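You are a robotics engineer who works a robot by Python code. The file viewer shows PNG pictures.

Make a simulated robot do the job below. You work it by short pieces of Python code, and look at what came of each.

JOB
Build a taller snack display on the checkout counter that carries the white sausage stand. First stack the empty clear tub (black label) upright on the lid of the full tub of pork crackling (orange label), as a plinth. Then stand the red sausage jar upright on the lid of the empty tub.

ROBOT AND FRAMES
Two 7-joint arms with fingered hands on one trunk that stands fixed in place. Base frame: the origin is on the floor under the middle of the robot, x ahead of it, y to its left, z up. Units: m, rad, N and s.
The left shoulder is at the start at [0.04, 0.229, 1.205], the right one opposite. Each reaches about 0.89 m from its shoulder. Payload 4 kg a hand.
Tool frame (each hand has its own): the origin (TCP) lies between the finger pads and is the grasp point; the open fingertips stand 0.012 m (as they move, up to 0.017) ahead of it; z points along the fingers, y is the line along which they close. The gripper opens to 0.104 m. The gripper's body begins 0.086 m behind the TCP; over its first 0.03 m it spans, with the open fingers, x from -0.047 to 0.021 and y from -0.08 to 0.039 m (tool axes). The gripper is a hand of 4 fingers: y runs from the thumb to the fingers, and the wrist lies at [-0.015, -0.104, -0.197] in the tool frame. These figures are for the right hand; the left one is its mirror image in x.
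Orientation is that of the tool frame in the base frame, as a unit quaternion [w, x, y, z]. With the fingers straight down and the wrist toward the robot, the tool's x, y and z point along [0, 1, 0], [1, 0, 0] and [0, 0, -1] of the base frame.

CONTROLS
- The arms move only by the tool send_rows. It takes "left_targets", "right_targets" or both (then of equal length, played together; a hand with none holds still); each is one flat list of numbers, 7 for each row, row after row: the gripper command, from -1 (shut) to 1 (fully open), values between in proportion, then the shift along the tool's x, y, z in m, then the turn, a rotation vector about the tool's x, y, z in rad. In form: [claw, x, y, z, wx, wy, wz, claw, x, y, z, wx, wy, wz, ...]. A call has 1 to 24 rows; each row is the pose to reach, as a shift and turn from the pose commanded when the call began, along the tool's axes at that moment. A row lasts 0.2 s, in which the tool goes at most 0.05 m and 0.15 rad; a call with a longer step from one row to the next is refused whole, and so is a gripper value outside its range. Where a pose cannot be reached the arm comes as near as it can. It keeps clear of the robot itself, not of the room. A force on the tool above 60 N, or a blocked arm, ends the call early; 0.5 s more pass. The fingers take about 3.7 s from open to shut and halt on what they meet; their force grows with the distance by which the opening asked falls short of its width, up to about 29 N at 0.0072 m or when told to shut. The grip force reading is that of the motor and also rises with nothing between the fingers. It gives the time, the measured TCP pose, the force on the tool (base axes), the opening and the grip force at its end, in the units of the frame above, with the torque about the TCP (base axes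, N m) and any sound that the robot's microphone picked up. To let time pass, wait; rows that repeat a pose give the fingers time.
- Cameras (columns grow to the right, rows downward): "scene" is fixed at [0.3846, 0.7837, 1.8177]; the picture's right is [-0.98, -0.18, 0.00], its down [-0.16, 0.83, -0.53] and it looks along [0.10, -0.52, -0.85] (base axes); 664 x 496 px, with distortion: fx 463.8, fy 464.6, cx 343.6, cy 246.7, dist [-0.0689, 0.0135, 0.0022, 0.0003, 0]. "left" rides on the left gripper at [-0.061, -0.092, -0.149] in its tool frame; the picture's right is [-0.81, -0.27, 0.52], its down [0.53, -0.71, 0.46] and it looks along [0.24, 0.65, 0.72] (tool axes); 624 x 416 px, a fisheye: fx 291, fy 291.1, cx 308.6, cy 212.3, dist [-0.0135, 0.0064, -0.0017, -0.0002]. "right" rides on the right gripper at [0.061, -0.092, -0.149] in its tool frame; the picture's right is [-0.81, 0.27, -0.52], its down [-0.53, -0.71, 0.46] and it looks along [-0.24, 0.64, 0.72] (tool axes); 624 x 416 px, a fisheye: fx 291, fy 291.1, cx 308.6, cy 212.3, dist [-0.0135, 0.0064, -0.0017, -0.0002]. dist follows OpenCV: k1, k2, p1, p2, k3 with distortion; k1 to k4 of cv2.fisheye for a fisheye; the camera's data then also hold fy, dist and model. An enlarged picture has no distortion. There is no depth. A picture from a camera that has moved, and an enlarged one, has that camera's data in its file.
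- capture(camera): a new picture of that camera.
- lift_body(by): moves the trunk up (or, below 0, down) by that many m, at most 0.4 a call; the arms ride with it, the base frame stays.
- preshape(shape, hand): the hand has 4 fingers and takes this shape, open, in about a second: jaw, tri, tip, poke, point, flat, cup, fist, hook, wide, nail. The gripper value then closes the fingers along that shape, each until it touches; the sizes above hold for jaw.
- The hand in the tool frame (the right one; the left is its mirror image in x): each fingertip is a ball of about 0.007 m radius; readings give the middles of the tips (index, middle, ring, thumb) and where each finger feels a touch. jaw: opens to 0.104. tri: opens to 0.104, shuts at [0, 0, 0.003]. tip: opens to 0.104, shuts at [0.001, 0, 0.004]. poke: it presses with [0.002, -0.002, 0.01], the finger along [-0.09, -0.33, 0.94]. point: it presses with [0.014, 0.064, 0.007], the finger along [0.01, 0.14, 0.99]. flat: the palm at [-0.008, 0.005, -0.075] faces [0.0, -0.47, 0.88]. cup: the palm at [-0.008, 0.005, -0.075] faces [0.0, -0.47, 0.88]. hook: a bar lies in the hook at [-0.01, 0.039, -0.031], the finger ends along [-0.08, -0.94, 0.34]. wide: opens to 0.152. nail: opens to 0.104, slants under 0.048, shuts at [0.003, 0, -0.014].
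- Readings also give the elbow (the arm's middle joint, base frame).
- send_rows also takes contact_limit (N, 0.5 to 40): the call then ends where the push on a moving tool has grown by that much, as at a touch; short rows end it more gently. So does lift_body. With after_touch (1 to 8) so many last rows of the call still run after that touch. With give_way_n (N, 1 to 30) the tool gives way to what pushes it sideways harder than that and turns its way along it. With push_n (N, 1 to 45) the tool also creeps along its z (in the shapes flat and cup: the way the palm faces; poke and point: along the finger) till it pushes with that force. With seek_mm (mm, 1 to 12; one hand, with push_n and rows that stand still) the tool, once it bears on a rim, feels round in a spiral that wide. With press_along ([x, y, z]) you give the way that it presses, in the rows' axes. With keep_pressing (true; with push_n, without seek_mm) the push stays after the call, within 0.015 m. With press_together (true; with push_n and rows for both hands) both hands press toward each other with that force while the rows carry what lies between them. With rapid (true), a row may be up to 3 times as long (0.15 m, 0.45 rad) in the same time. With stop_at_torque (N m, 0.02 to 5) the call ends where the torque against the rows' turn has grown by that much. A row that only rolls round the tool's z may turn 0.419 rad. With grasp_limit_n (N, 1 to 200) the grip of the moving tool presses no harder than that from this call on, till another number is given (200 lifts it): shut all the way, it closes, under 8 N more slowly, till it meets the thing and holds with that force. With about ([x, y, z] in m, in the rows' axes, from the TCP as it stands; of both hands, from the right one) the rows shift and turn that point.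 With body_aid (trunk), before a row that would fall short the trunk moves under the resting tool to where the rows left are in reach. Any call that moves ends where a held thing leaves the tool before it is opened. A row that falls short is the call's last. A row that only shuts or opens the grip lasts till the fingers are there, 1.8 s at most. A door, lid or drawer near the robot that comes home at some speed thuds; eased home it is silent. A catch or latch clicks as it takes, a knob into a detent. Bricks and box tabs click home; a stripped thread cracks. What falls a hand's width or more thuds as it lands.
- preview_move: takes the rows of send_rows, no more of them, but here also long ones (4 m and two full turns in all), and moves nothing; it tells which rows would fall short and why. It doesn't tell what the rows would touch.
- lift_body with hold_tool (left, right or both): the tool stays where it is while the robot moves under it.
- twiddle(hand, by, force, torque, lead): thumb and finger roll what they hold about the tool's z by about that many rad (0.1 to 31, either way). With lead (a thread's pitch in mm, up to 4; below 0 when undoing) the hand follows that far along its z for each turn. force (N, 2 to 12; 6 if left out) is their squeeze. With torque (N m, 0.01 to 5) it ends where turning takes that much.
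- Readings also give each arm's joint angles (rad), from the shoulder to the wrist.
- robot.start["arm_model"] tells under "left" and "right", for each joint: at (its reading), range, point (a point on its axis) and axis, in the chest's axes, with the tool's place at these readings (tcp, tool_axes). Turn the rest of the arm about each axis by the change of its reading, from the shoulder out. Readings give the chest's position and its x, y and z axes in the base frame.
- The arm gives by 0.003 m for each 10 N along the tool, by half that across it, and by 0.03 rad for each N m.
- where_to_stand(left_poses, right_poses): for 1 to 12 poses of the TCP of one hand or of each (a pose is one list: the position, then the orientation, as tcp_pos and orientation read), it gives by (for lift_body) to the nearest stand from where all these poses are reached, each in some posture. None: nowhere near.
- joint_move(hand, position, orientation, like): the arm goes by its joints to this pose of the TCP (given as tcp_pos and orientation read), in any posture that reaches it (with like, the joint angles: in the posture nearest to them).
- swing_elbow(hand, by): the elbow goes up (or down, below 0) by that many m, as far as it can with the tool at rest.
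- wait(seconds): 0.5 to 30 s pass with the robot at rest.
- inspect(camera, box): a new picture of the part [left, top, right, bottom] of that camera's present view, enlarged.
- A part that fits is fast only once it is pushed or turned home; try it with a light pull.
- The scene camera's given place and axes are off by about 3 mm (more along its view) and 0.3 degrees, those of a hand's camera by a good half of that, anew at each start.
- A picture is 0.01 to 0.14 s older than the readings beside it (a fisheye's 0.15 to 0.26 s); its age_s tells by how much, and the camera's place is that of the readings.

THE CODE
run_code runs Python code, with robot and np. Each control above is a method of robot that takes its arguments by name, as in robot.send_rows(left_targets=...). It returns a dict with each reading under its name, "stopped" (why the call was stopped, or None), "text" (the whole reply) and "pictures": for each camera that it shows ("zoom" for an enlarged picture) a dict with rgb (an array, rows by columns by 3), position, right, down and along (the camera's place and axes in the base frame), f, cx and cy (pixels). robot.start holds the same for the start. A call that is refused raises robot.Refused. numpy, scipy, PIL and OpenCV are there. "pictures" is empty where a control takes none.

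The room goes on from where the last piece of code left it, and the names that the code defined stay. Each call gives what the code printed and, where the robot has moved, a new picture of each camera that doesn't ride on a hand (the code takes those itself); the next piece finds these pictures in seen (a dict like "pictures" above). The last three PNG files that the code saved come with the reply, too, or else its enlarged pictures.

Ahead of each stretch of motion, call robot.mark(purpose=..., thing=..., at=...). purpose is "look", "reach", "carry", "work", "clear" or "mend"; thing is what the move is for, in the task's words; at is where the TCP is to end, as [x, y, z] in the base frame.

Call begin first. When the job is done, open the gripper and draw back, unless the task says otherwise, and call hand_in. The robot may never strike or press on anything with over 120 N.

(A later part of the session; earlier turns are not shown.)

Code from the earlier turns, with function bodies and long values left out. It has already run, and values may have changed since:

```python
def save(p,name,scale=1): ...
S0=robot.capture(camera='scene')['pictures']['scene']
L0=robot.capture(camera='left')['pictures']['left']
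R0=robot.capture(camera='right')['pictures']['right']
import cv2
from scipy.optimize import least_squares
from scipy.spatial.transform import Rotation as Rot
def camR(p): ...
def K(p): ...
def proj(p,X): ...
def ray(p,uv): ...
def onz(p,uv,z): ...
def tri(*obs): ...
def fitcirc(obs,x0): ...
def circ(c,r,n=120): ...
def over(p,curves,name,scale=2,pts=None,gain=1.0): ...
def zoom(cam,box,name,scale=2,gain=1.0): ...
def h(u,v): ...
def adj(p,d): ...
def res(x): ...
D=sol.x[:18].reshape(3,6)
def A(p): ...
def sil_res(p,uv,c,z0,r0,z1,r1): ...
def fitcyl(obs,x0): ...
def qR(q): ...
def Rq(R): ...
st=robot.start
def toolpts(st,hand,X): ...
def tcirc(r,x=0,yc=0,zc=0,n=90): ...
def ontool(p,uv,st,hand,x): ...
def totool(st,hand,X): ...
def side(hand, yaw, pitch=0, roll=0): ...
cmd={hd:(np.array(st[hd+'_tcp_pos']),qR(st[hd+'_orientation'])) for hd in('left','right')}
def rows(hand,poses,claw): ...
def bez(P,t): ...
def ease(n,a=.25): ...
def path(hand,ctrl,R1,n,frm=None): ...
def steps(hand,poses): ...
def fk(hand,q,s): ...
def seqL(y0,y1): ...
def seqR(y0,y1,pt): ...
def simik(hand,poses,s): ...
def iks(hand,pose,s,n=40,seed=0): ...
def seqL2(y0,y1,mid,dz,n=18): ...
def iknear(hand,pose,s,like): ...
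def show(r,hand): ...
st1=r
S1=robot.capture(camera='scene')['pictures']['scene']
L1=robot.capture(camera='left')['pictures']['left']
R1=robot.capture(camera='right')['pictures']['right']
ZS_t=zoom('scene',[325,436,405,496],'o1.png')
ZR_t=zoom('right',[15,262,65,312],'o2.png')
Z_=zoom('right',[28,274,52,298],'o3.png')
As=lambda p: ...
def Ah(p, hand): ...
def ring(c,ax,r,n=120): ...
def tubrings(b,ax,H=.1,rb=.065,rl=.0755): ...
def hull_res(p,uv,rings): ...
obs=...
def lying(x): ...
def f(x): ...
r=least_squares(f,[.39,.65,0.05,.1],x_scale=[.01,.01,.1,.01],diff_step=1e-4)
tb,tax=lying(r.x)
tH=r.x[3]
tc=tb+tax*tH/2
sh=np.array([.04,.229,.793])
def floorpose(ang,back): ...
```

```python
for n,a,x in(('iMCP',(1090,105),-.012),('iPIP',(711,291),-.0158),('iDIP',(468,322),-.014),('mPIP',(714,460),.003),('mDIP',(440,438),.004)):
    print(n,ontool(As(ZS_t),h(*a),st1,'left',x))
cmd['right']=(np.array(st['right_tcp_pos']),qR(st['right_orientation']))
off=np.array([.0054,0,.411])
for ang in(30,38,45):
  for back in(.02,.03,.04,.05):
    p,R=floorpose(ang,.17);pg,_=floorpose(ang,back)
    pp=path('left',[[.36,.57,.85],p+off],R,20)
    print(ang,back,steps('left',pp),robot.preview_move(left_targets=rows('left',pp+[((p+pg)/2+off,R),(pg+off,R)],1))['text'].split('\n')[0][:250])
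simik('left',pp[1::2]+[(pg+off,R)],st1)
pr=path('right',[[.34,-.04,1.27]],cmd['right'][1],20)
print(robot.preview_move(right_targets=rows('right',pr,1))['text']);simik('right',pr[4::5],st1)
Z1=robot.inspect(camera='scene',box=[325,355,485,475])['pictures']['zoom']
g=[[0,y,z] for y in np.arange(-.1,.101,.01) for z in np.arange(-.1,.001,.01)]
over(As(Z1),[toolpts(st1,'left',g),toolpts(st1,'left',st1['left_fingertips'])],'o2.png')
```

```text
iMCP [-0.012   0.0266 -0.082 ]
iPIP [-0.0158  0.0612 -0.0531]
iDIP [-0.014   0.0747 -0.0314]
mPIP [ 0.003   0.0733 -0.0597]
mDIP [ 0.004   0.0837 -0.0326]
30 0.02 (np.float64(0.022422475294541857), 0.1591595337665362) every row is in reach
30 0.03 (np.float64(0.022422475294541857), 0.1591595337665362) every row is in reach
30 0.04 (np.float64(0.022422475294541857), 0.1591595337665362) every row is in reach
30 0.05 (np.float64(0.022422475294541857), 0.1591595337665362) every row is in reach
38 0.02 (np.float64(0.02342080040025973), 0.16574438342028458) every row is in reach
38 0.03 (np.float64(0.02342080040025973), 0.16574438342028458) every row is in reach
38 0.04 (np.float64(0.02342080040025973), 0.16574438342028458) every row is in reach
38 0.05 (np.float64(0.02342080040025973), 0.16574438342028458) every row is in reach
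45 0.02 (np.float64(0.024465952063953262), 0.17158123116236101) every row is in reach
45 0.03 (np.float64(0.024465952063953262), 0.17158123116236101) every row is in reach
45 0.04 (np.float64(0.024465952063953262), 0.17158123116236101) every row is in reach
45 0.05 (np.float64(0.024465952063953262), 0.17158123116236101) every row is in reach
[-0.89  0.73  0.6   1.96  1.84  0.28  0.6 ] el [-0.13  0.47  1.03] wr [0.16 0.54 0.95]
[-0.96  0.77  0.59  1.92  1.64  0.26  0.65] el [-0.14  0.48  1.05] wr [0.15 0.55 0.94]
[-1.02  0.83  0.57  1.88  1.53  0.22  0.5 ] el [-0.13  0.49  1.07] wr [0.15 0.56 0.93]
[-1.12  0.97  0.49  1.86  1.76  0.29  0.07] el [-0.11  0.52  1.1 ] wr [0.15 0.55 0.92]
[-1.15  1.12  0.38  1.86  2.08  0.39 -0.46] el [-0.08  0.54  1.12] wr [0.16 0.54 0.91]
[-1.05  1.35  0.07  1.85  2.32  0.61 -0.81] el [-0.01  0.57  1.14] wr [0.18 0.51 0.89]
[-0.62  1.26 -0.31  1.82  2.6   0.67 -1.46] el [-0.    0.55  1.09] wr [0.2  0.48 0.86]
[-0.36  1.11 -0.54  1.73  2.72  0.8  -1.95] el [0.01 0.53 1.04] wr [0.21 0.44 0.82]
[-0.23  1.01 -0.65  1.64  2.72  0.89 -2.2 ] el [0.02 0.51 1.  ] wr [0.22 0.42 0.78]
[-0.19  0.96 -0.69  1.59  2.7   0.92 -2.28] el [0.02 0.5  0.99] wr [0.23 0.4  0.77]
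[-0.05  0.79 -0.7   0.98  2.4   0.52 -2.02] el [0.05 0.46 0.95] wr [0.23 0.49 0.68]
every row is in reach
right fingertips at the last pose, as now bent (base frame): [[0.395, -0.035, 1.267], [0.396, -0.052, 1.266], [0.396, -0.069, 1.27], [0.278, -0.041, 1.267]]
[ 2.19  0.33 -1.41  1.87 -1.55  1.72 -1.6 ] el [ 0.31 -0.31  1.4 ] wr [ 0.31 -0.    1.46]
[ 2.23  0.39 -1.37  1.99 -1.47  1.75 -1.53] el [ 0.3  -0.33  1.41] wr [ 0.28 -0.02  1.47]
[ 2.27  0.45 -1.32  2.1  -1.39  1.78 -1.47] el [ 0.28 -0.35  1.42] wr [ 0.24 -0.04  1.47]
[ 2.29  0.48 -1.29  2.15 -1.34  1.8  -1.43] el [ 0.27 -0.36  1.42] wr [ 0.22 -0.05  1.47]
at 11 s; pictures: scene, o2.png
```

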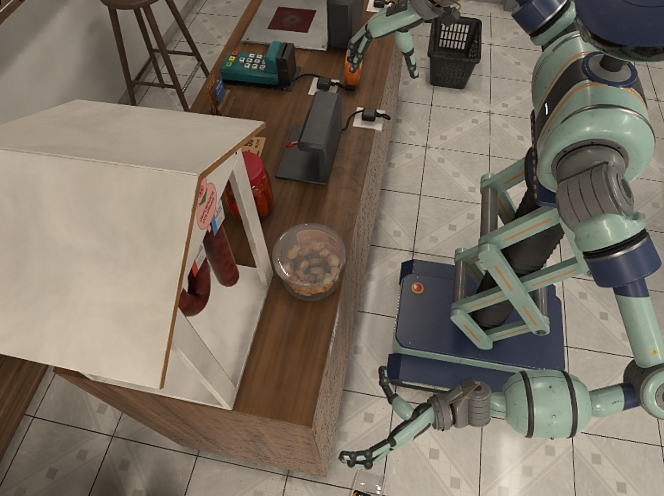

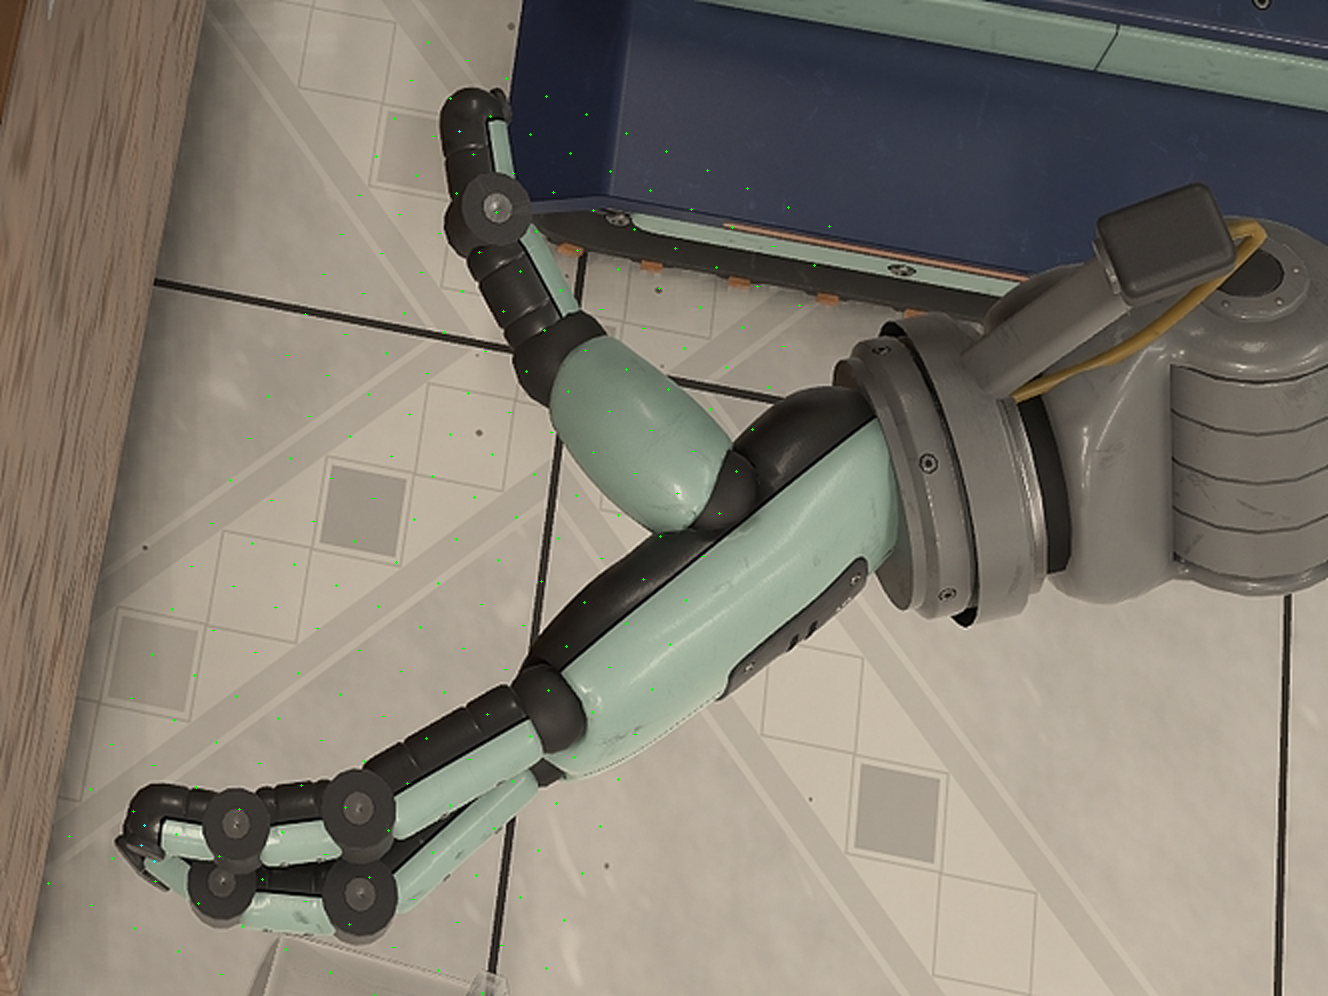

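```python
HULL=np.array([[x,y,z] for x in(-.024,.047) for y,z in((.094,-.006),(.094,-.06),(.045,-.095),(-.094,-.006),(-.094,-.03),(-.01,-.14))]+[[x,-.104+a,-.197+b] for x in(-.03,.06) for a,b in((.045,0),(-.045,0),(0,.045))]+[[-.085,-.092,-.149]])
def hullw(hand,poses):
    H_=HULL*([1,1,1] if hand=='left' else[-1,1,1]);return np.array([R.apply(H_)+p for p,R in poses])
p,R=floorpose(38,.18)
pp=path('left',[[.32,.58,.93],p+off+[-.01,0,.1],p+off],R,24)
pr=path('right',[[.34,-.03,1.27]],cmd['right'][1],24)
print(steps('left',pp),hullw('left',pp)[:,:,0].max(1).round(3))
pv=robot.preview_move(left_targets=rows('left',pp,1),right_targets=rows('right',pr,1))['text'];print(pv)
assert pv.startswith('every row') and hullw('left',pp)[:,:,0].max()<.445
robot.mark(purpose='mend',thing='empty clear tub (black label)',at=[float(v) for v in p])
r=robot.send_rows(left_targets=rows('left',pp,1),right_targets=rows('right',pr,1));print(r['stopped'],r['text'])
cmd['left']=pp[-1];cmd['right']=pr[-1];print(pp[-1][0],Rq(pp[-1][1]))
if r['stopped'] is None and np.linalg.norm(np.array(r['left_tcp_pos'])-pp[-1][0])<.01:
    r=robot.lift_body(by=-.2);print(r['stopped'],r['text'])
st2=r
```

```text
(np.float64(0.019944477235507983), 0.13812031951690393) [0.418 0.414 0.41  0.405 0.402 0.4   0.4   0.402 0.405 0.408 0.412 0.416
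 0.419 0.423 0.426 0.428 0.43  0.432 0.432 0.435 0.439 0.442 0.444 0.445]
every row is in reach
left fingertips at the last pose, as now bent (base frame): [[0.422, 0.51, 0.618], [0.427, 0.524, 0.627], [0.429, 0.534, 0.64], [0.26, 0.532, 0.644]]
right fingertips at the last pose, as now bent (base frame): [[0.395, -0.025, 1.267], [0.396, -0.042, 1.266], [0.396, -0.059, 1.27], [0.278, -0.031, 1.268]]
None time_s: 17.4
left_tcp_pos: [0.3419, 0.5331, 0.6228]
left_orientation: [-0.262, 0.719, 0.612, 0.201]
left_force: [0.2, 0.3, -0.4]
left_ft_torque: [0.03, 0.02, 0.02]
left_gripper_width: 0.1517
left_grasp_force: 0.1
left_shape: wide
left_fingertips: [[-0.0054, 0.082, -0.0137], [0.0115, 0.0838, -0.0136], [0.0271, 0.0834, -0.0164], [-0.0001, -0.0837, -0.015]]
left_joint angles: [-0.419, 0.504, 0.112, 1.648, -0.147, -0.677, -0.035]
left_elbow: [-0.0568, 0.3991, 0.9212]
right_tcp_pos: [0.3376, -0.0301, 1.2698]
right_orientation: [0.001, 0.708, 0.706, -0.001]
right_force: [-0.1, 0.4, 0.7]
right_ft_torque: [0.05, 0.0, 0.02]
right_gripper_width: 0.1039
right_grasp_force: 0.1
right_shape: jaw
right_fingertips: [[0.0066, 0.0581, 0.0037], [-0.0108, 0.0592, 0.0041], [-0.0281, 0.0592, -0.0001], [-0.0002, -0.059, 0.0023]]
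right_joint angles: [2.34, 0.461, -1.346, 2.159, -1.333, 1.744, -1.412]
right_elbow: [0.2651, -0.3559, 1.4356]
left joints allow a turn about the tool's z of: [3.665, -0.873]
right joints allow a turn about the tool's z of: [5.061, -1.571]
trunk travel left (down, up): [-0.411, 0.096]
chest position: [0.0156, -0.0003, 1.2057]
chest axes: [[0.9999, 0.0001, -0.0131], [-0.0001, 1.0, -0.0001], [0.0131, 0.0001, 0.9999]]
[0.34224621 0.53261502 0.62141079] [-0.2628076787303294, 0.7182016755845758, 0.6121825653236893, 0.20087554331374058]
None time_s: 20.4
left_tcp_pos: [0.3421, 0.5318, 0.4233]
left_orientation: [-0.263, 0.719, 0.612, 0.2]
left_force: [-0.2, -0.1, 0.7]
left_ft_torque: [0.01, 0.01, 0.02]
left_gripper_width: 0.1517
left_grasp_force: 0.0
left_shape: wide
left_fingertips: [[-0.0054, 0.082, -0.0137], [0.0115, 0.0838, -0.0136], [0.0271, 0.0834, -0.0164], [-0.0001, -0.0837, -0.015]]
left_joint angles: [-0.417, 0.51, 0.106, 1.651, -0.145, -0.684, -0.031]
left_elbow: [-0.0512, 0.4003, 0.7203]
right_tcp_pos: [0.3368, -0.0292, 1.0705]
right_orientation: [0.001, 0.707, 0.707, -0.001]
right_force: [-0.1, 1.2, 0.3]
right_ft_torque: [0.01, -0.03, 0.04]
right_gripper_width: 0.1039
right_grasp_force: 0.0
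right_shape: jaw
right_fingertips: [[0.0066, 0.0581, 0.0037], [-0.0108, 0.0592, 0.0041], [-0.0281, 0.0592, -0.0001], [-0.0002, -0.059, 0.0023]]
right_joint angles: [2.346, 0.461, -1.354, 2.15, -1.333, 1.738, -1.422]
right_elbow: [0.2657, -0.3536, 1.2393]
trunk travel left (down, up): [-0.211, 0.296]
chest position: [0.0132, 0.0001, 1.0061]
chest axes: [[0.9999, 0.0001, -0.0131], [-0.0001, 1.0, 0.0001], [0.0131, -0.0001, 0.9999]]
at 20 s; pictures: scene
```

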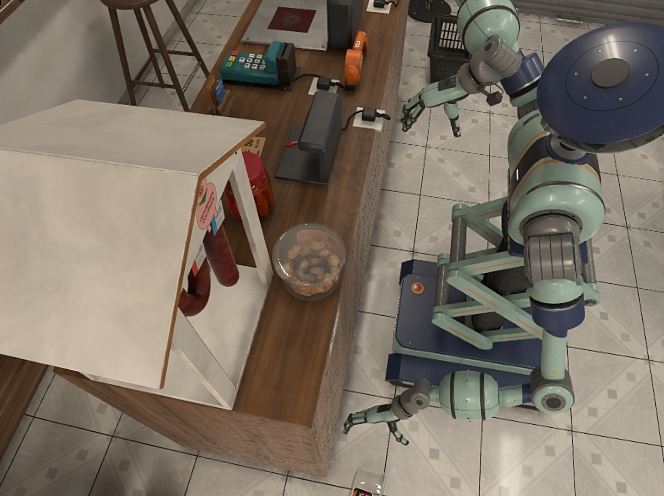

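```python
def brief(r,hands=('left',)):
    print('stopped:',r['stopped'],'t',r['time_s'],'chest',r['chest position'],r['chest axes'][0])
    for l in r['text'].split('\n'):
        if any(l.startswith(hd) for hd in hands) and 'shape' not in l and 'allow' not in l: print(' ',l)
        elif not l.startswith(('left','right','chest','time_s','trunk')): print(' ',l)
r=robot.lift_body(by=-.208);brief(r,('left','right'));st2=r
L2=robot.capture(camera='left')['pictures']['left']
over(Ah(L2,'left'),tubrings(tb,tax,tH),'o1.png')
def zoomat(cam,P,pts,m=12):
    uv=proj(P,pts);lo=uv.min(0)-m;hi=uv.max(0)+m;H_,W_=P['rgb'].shape[:2]
    return robot.inspect(camera=cam,box=[int(max(0,lo[0])),int(max(0,lo[1])),int(min(W_,hi[0])),int(min(H_,hi[1]))])['pictures']['zoom']
ZL2=zoomat('left',L2,np.vstack(tubrings(tb,tax,tH)));over(Ah(ZL2,'left'),tubrings(tb,tax,tH),'o2.png')
ZS2=zoomat('scene',S0,np.vstack(tubrings(tb,tax,tH)+[toolpts(r,'left',r['left_fingertips'])]));over(As(ZS2),tubrings(tb,tax,tH)+[toolpts(r,'left',r['left_fingertips'])],'o3.png')
```

```text
stopped: None t 23.5 chest [0.0101, -0.0, 0.7986] [0.9999, 0.0, -0.0132]
  left_tcp_pos: [0.3424, 0.533, 0.2138]
  left_orientation: [-0.263, 0.719, 0.612, 0.2]
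  left_force: [-0.6, -0.9, -0.2]
  left_ft_torque: [0.05, -0.03, 0.01]
  left_gripper_width: 0.1517
  left_grasp_force: 0.0
  left_fingertips: [[-0.0054, 0.082, -0.0137], [0.0115, 0.0838, -0.0136], [0.0271, 0.0834, -0.0164], [-0.0001, -0.0837, -0.015]]
  left_joint angles: [-0.408, 0.51, 0.103, 1.642, -0.145, -0.684, -0.031]
  left_elbow: [-0.0524, 0.3995, 0.5129]
  right_tcp_pos: [0.3365, -0.0304, 0.864]
  right_orientation: [0.001, 0.707, 0.707, 0.0]
  right_force: [0.1, 0.5, 0.7]
  right_ft_torque: [-0.01, -0.03, -0.01]
  right_gripper_width: 0.1039
  right_grasp_force: 0.0
  right_fingertips: [[0.0066, 0.0581, 0.0037], [-0.0108, 0.0592, 0.0041], [-0.0281, 0.0592, -0.0001], [-0.0002, -0.059, 0.0023]]
  right_joint angles: [2.342, 0.461, -1.356, 2.147, -1.339, 1.737, -1.426]
  right_elbow: [0.2675, -0.3543, 1.0298]
at 24 s; pictures: scene, o1.png, o2.png, o3.png
```

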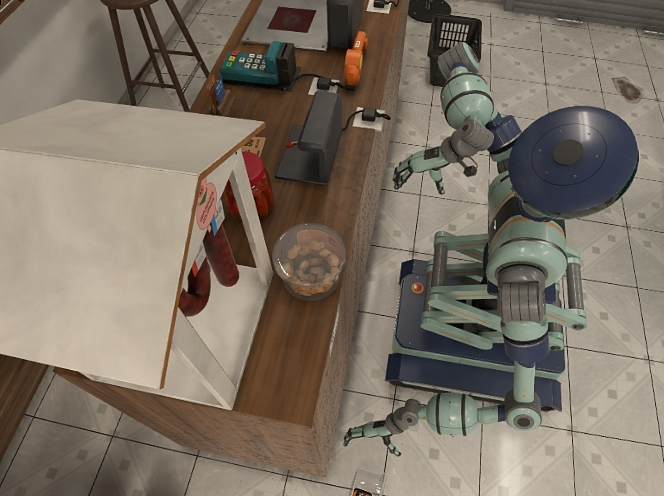

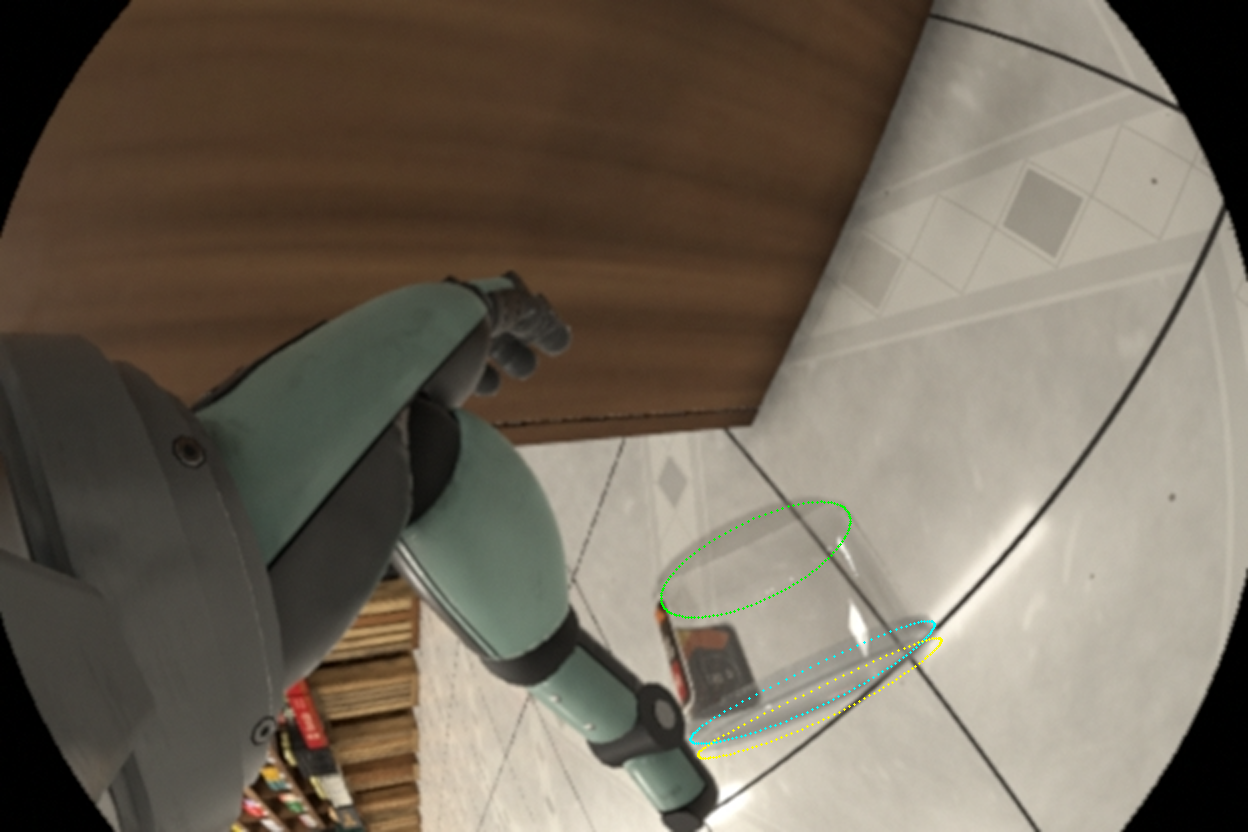

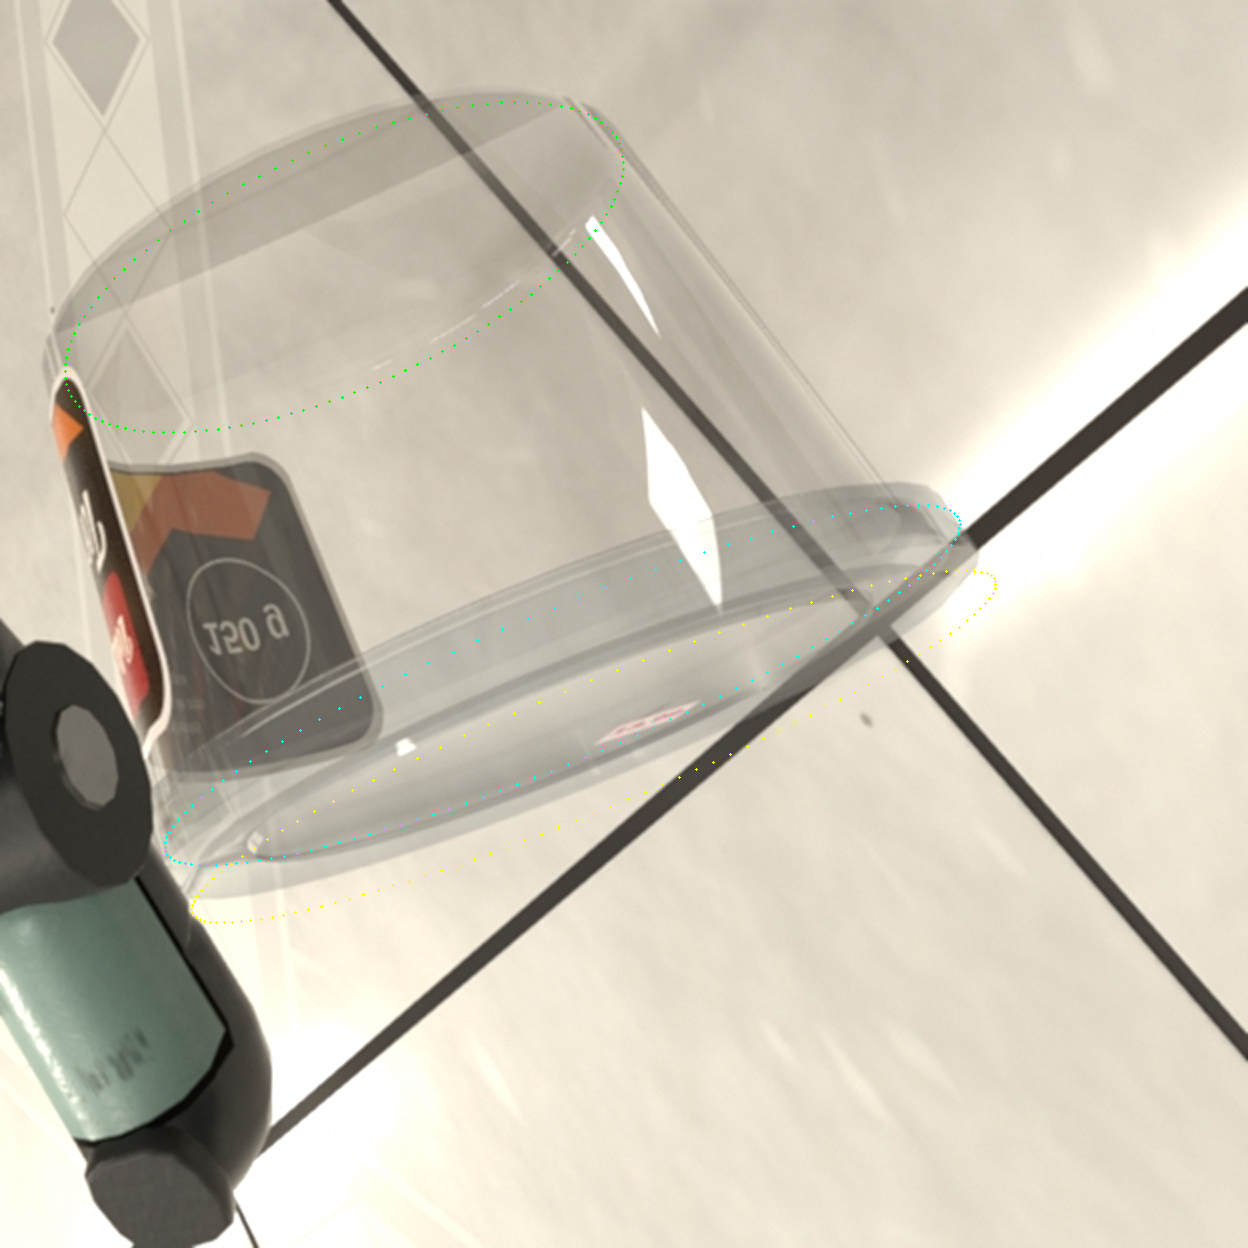

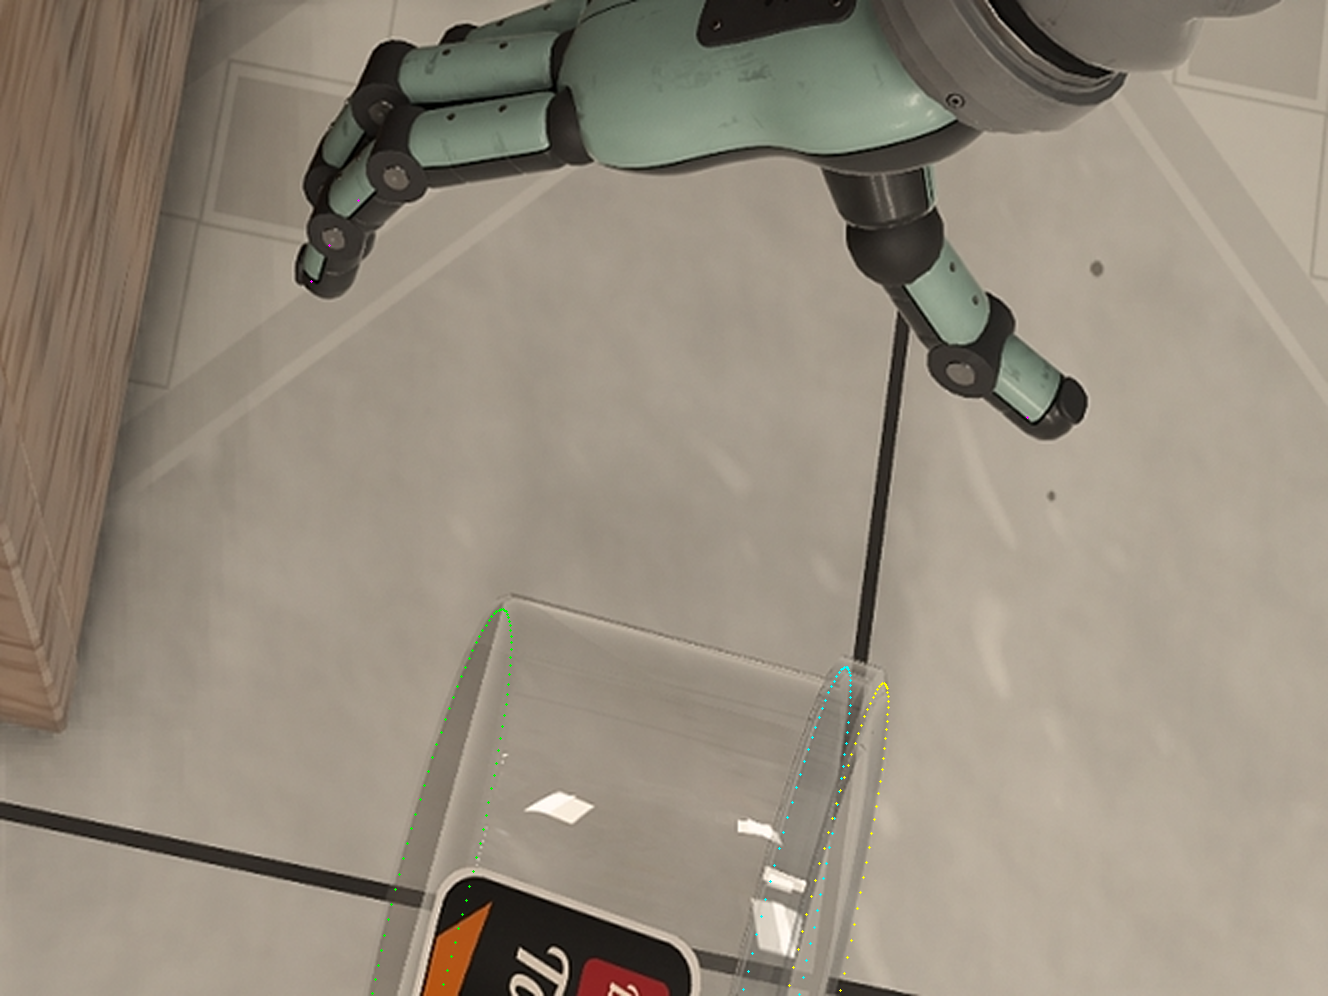

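```python
ZS_t2=robot.inspect(camera='scene',box=[325,436,405,496])['pictures']['zoom']
a=cv2.cvtColor(ZS_t['rgb'].astype(np.uint8),cv2.COLOR_RGB2GRAY);b=cv2.cvtColor(ZS_t2['rgb'].astype(np.uint8),cv2.COLOR_RGB2GRAY)
print('label shift',np.array(cv2.minMaxLoc(cv2.matchTemplate(b,a[430:490,225:400],cv2.TM_CCOEFF_NORMED))[3])-[225,430])
obsL=[(Ah(ZL2,'left'),[h(43,360),h(70,292),h(160,210),h(300,135),h(400,103),h(500,92),h(580,100),h(620,130),h(935,488),h(979,555),h(940,605),h(780,704),h(600,783),h(400,858),h(250,894),h(200,898)])]
def f(x):
    t=x[5];ax=np.array([-np.cos(x[2])*np.cos(t),-np.sin(x[2])*np.cos(t),np.sin(t)]);b=np.array([x[0],x[1],x[4]])
    return np.r_[np.concatenate([hull_res(p,uv,tubrings(b,ax,x[3],x[6],x[7])) for p,uv in obsL]),(x[4]-(x[6]-.001)*np.cos(t))*3000]
r=least_squares(f,[.38,.639,-.11,.097,.064,.12,.065,.0755],x_scale=[.01,.01,.1,.01,.01,.1,.01,.01],diff_step=1e-4);print(r.x.round(4),r.fun.round(1))
x=r.x;tax=np.array([-np.cos(x[2])*np.cos(x[5]),-np.sin(x[2])*np.cos(x[5]),np.sin(x[5])]);tb=np.array([x[0],x[1],x[4]]);tH=x[3];tc=tb+tax*tH/2;print(tb,tax,tc)
over(Ah(ZL2,'left'),tubrings(tb,tax,tH,x[6],x[7]),'o2.png');over(As(ZS_t2),tubrings(tb,tax,tH,x[6],x[7]),'o3.png')
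```

```text
label shift [  4 -17]
[ 0.3802  0.6389 -0.1166  0.0936  0.0656  0.1427  0.0672  0.0774] [-0.5  0.6  0.5  0.4  0.1 -1.6  0.1  0.6 -0.9  1.  -0.8  0.2 -0.8  0.8
  0.3 -0.3 -0. ]
[0.38023109 0.63890454 0.06555572] [-0.98312183  0.11513749  0.14217888] [0.33422689 0.64429229 0.07220883]
at 24 s; pictures: o2.png, o3.png
```

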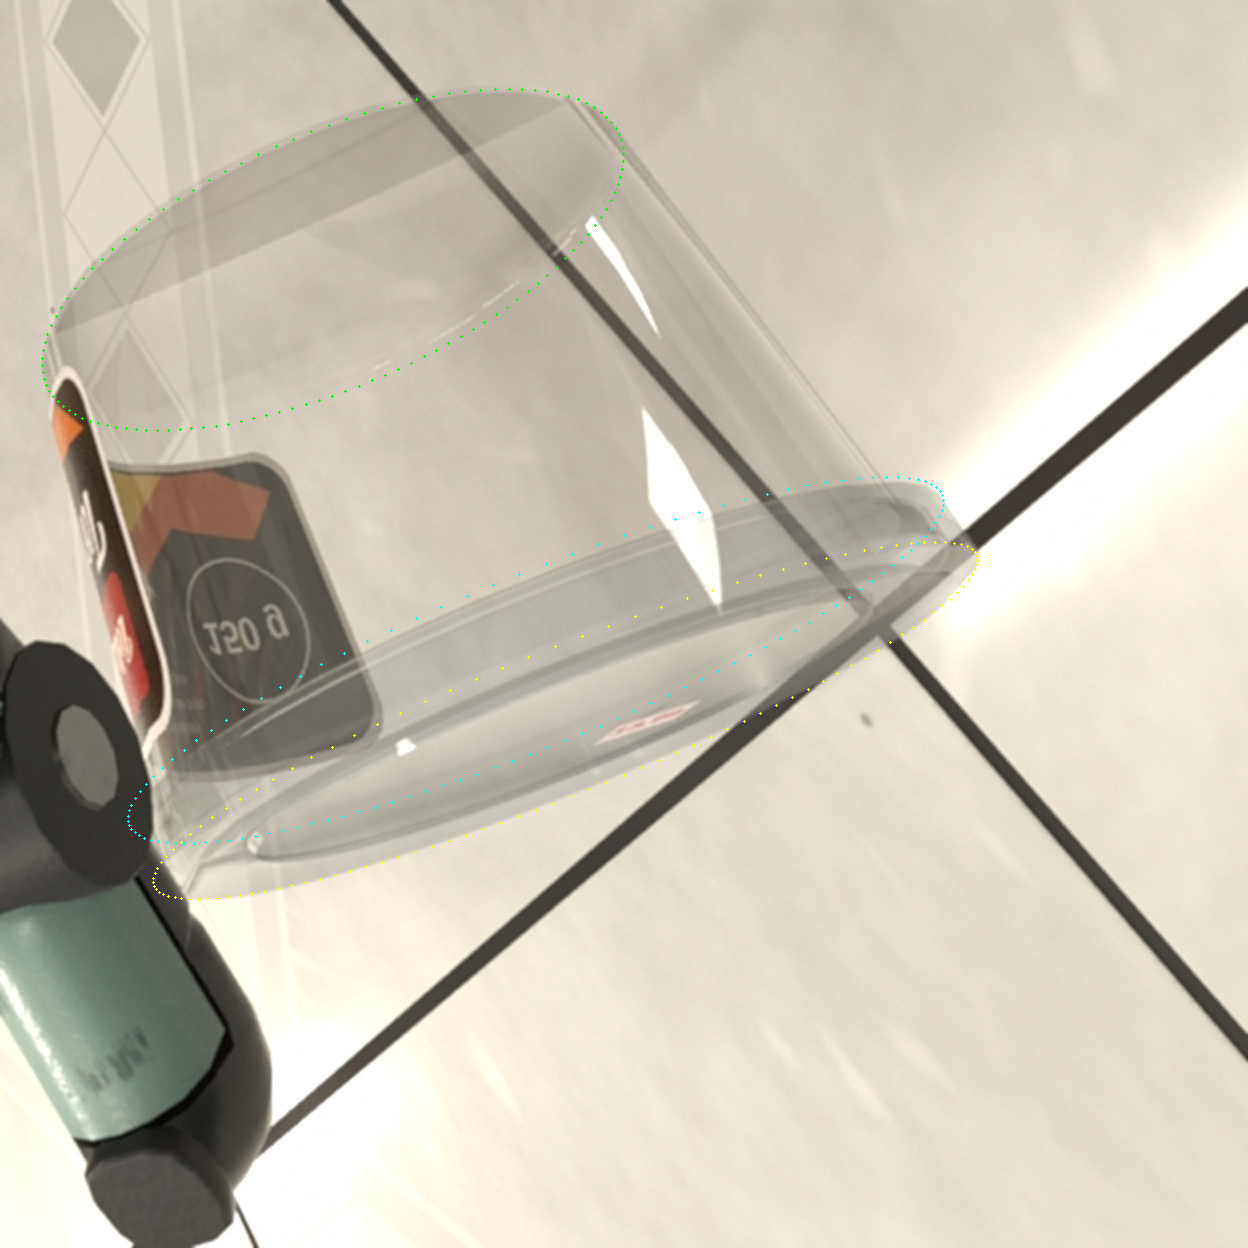

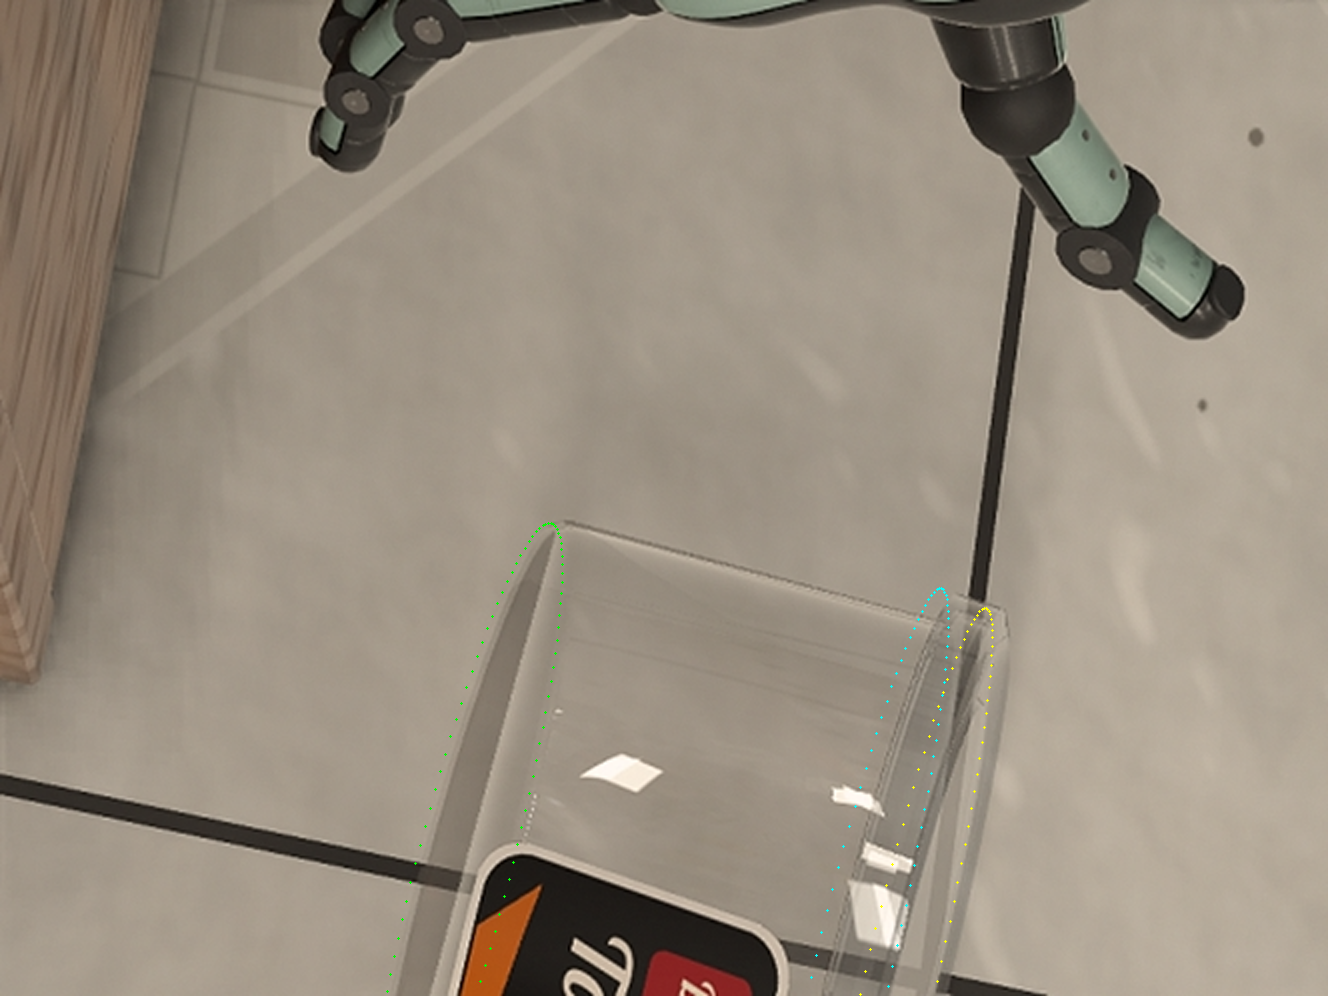

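```python
cmd['left']=(cmd['left'][0]+[0,0,-.408],cmd['left'][1]);cmd['right']=(np.array(st2['right_tcp_pos']),cmd['right'][1])
print(cmd['left'][0],st2['left_tcp_pos'])
def go(hand,poses,claw,check=True,**kw):
    rw=rows(hand,poses,claw)
    if check:
        pv=robot.preview_move(**{hand+'_targets':rw})['text']
        assert pv.startswith('every row'),pv
    r=robot.send_rows(**{hand+'_targets':rw},**kw)
    if r['stopped'] is None: cmd[hand]=(np.array(poses[-1][0]),poses[-1][1])
    else: cmd[hand]=(np.array(r[hand+'_tcp_pos']),qR(r[hand+'_orientation']))
    brief(r,(hand,))
    print('  err',(np.array(r[hand+'_tcp_pos'])-poses[-1][0]).round(4),(qR(r[hand+'_orientation'])*poses[-1][1].inv()).as_rotvec().round(3))
    return r
tc=np.array([.3335,.6415,.071]);tH=.095;tb=tc-tax*tH/2
pg,Rg=floorpose(29,.049);pg=pg-Rg.apply([.010,.002,0]);zg=Rg.apply([0,0,1])
pp=path('left',[pg-.06*zg,pg],Rg,14)
robot.mark(purpose='mend',thing='empty clear tub (black label)',at=[float(v) for v in pg])
r=go('left',pp,1);st3=r
L3=robot.capture(camera='left')['pictures']['left']
over(Ah(L3,'left'),tubrings(tb,tax,tH),'o1.png')
ZS3=robot.inspect(camera='scene',box=[325,436,405,496])['pictures']['zoom'];over(As(ZS3),tubrings(tb,tax,tH)+[toolpts(r,'left',r['left_fingertips'])],'o2.png')
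R3=robot.capture(camera='right')['pictures']['right'];print(proj(R3,[tc]))
try:
    ZR3=zoomat('right',R3,np.vstack(tubrings(tb,tax,tH)+[toolpts(r,'left',r['left_fingertips'])]),4);over(Ah(ZR3,'right'),tubrings(tb,tax,tH),'o3.png')
except Exception as e: print(e)
```

```text
[0.34224621 0.53261502 0.21341079] [0.3424, 0.533, 0.2138]
stopped: None t 27.4 chest [0.0101, -0.0, 0.7986] [0.9999, 0.0, -0.0132]
  left_tcp_pos: [0.3315, 0.6092, 0.1098]
  left_orientation: [-0.218, 0.734, 0.627, 0.143]
  left_force: [0.5, -0.3, 0.1]
  left_ft_torque: [-0.02, 0.02, -0.03]
  left_gripper_width: 0.1517
  left_grasp_force: 0.1
  left_fingertips: [[-0.0054, 0.082, -0.0137], [0.0115, 0.0838, -0.0136], [0.0271, 0.0834, -0.0164], [-0.0001, -0.0837, -0.015]]
  left_joint angles: [-0.138, 0.668, -0.169, 0.953, 0.262, -0.223, -0.113]
  left_elbow: [0.0333, 0.4395, 0.5244]
  err [-0.0016  0.0004  0.0009] [ 0.004 -0.002 -0.004]
[[ 14.81629372 224.14184364]]
at 27 s; pictures: scene, o1.png, o2.png, o3.png
```

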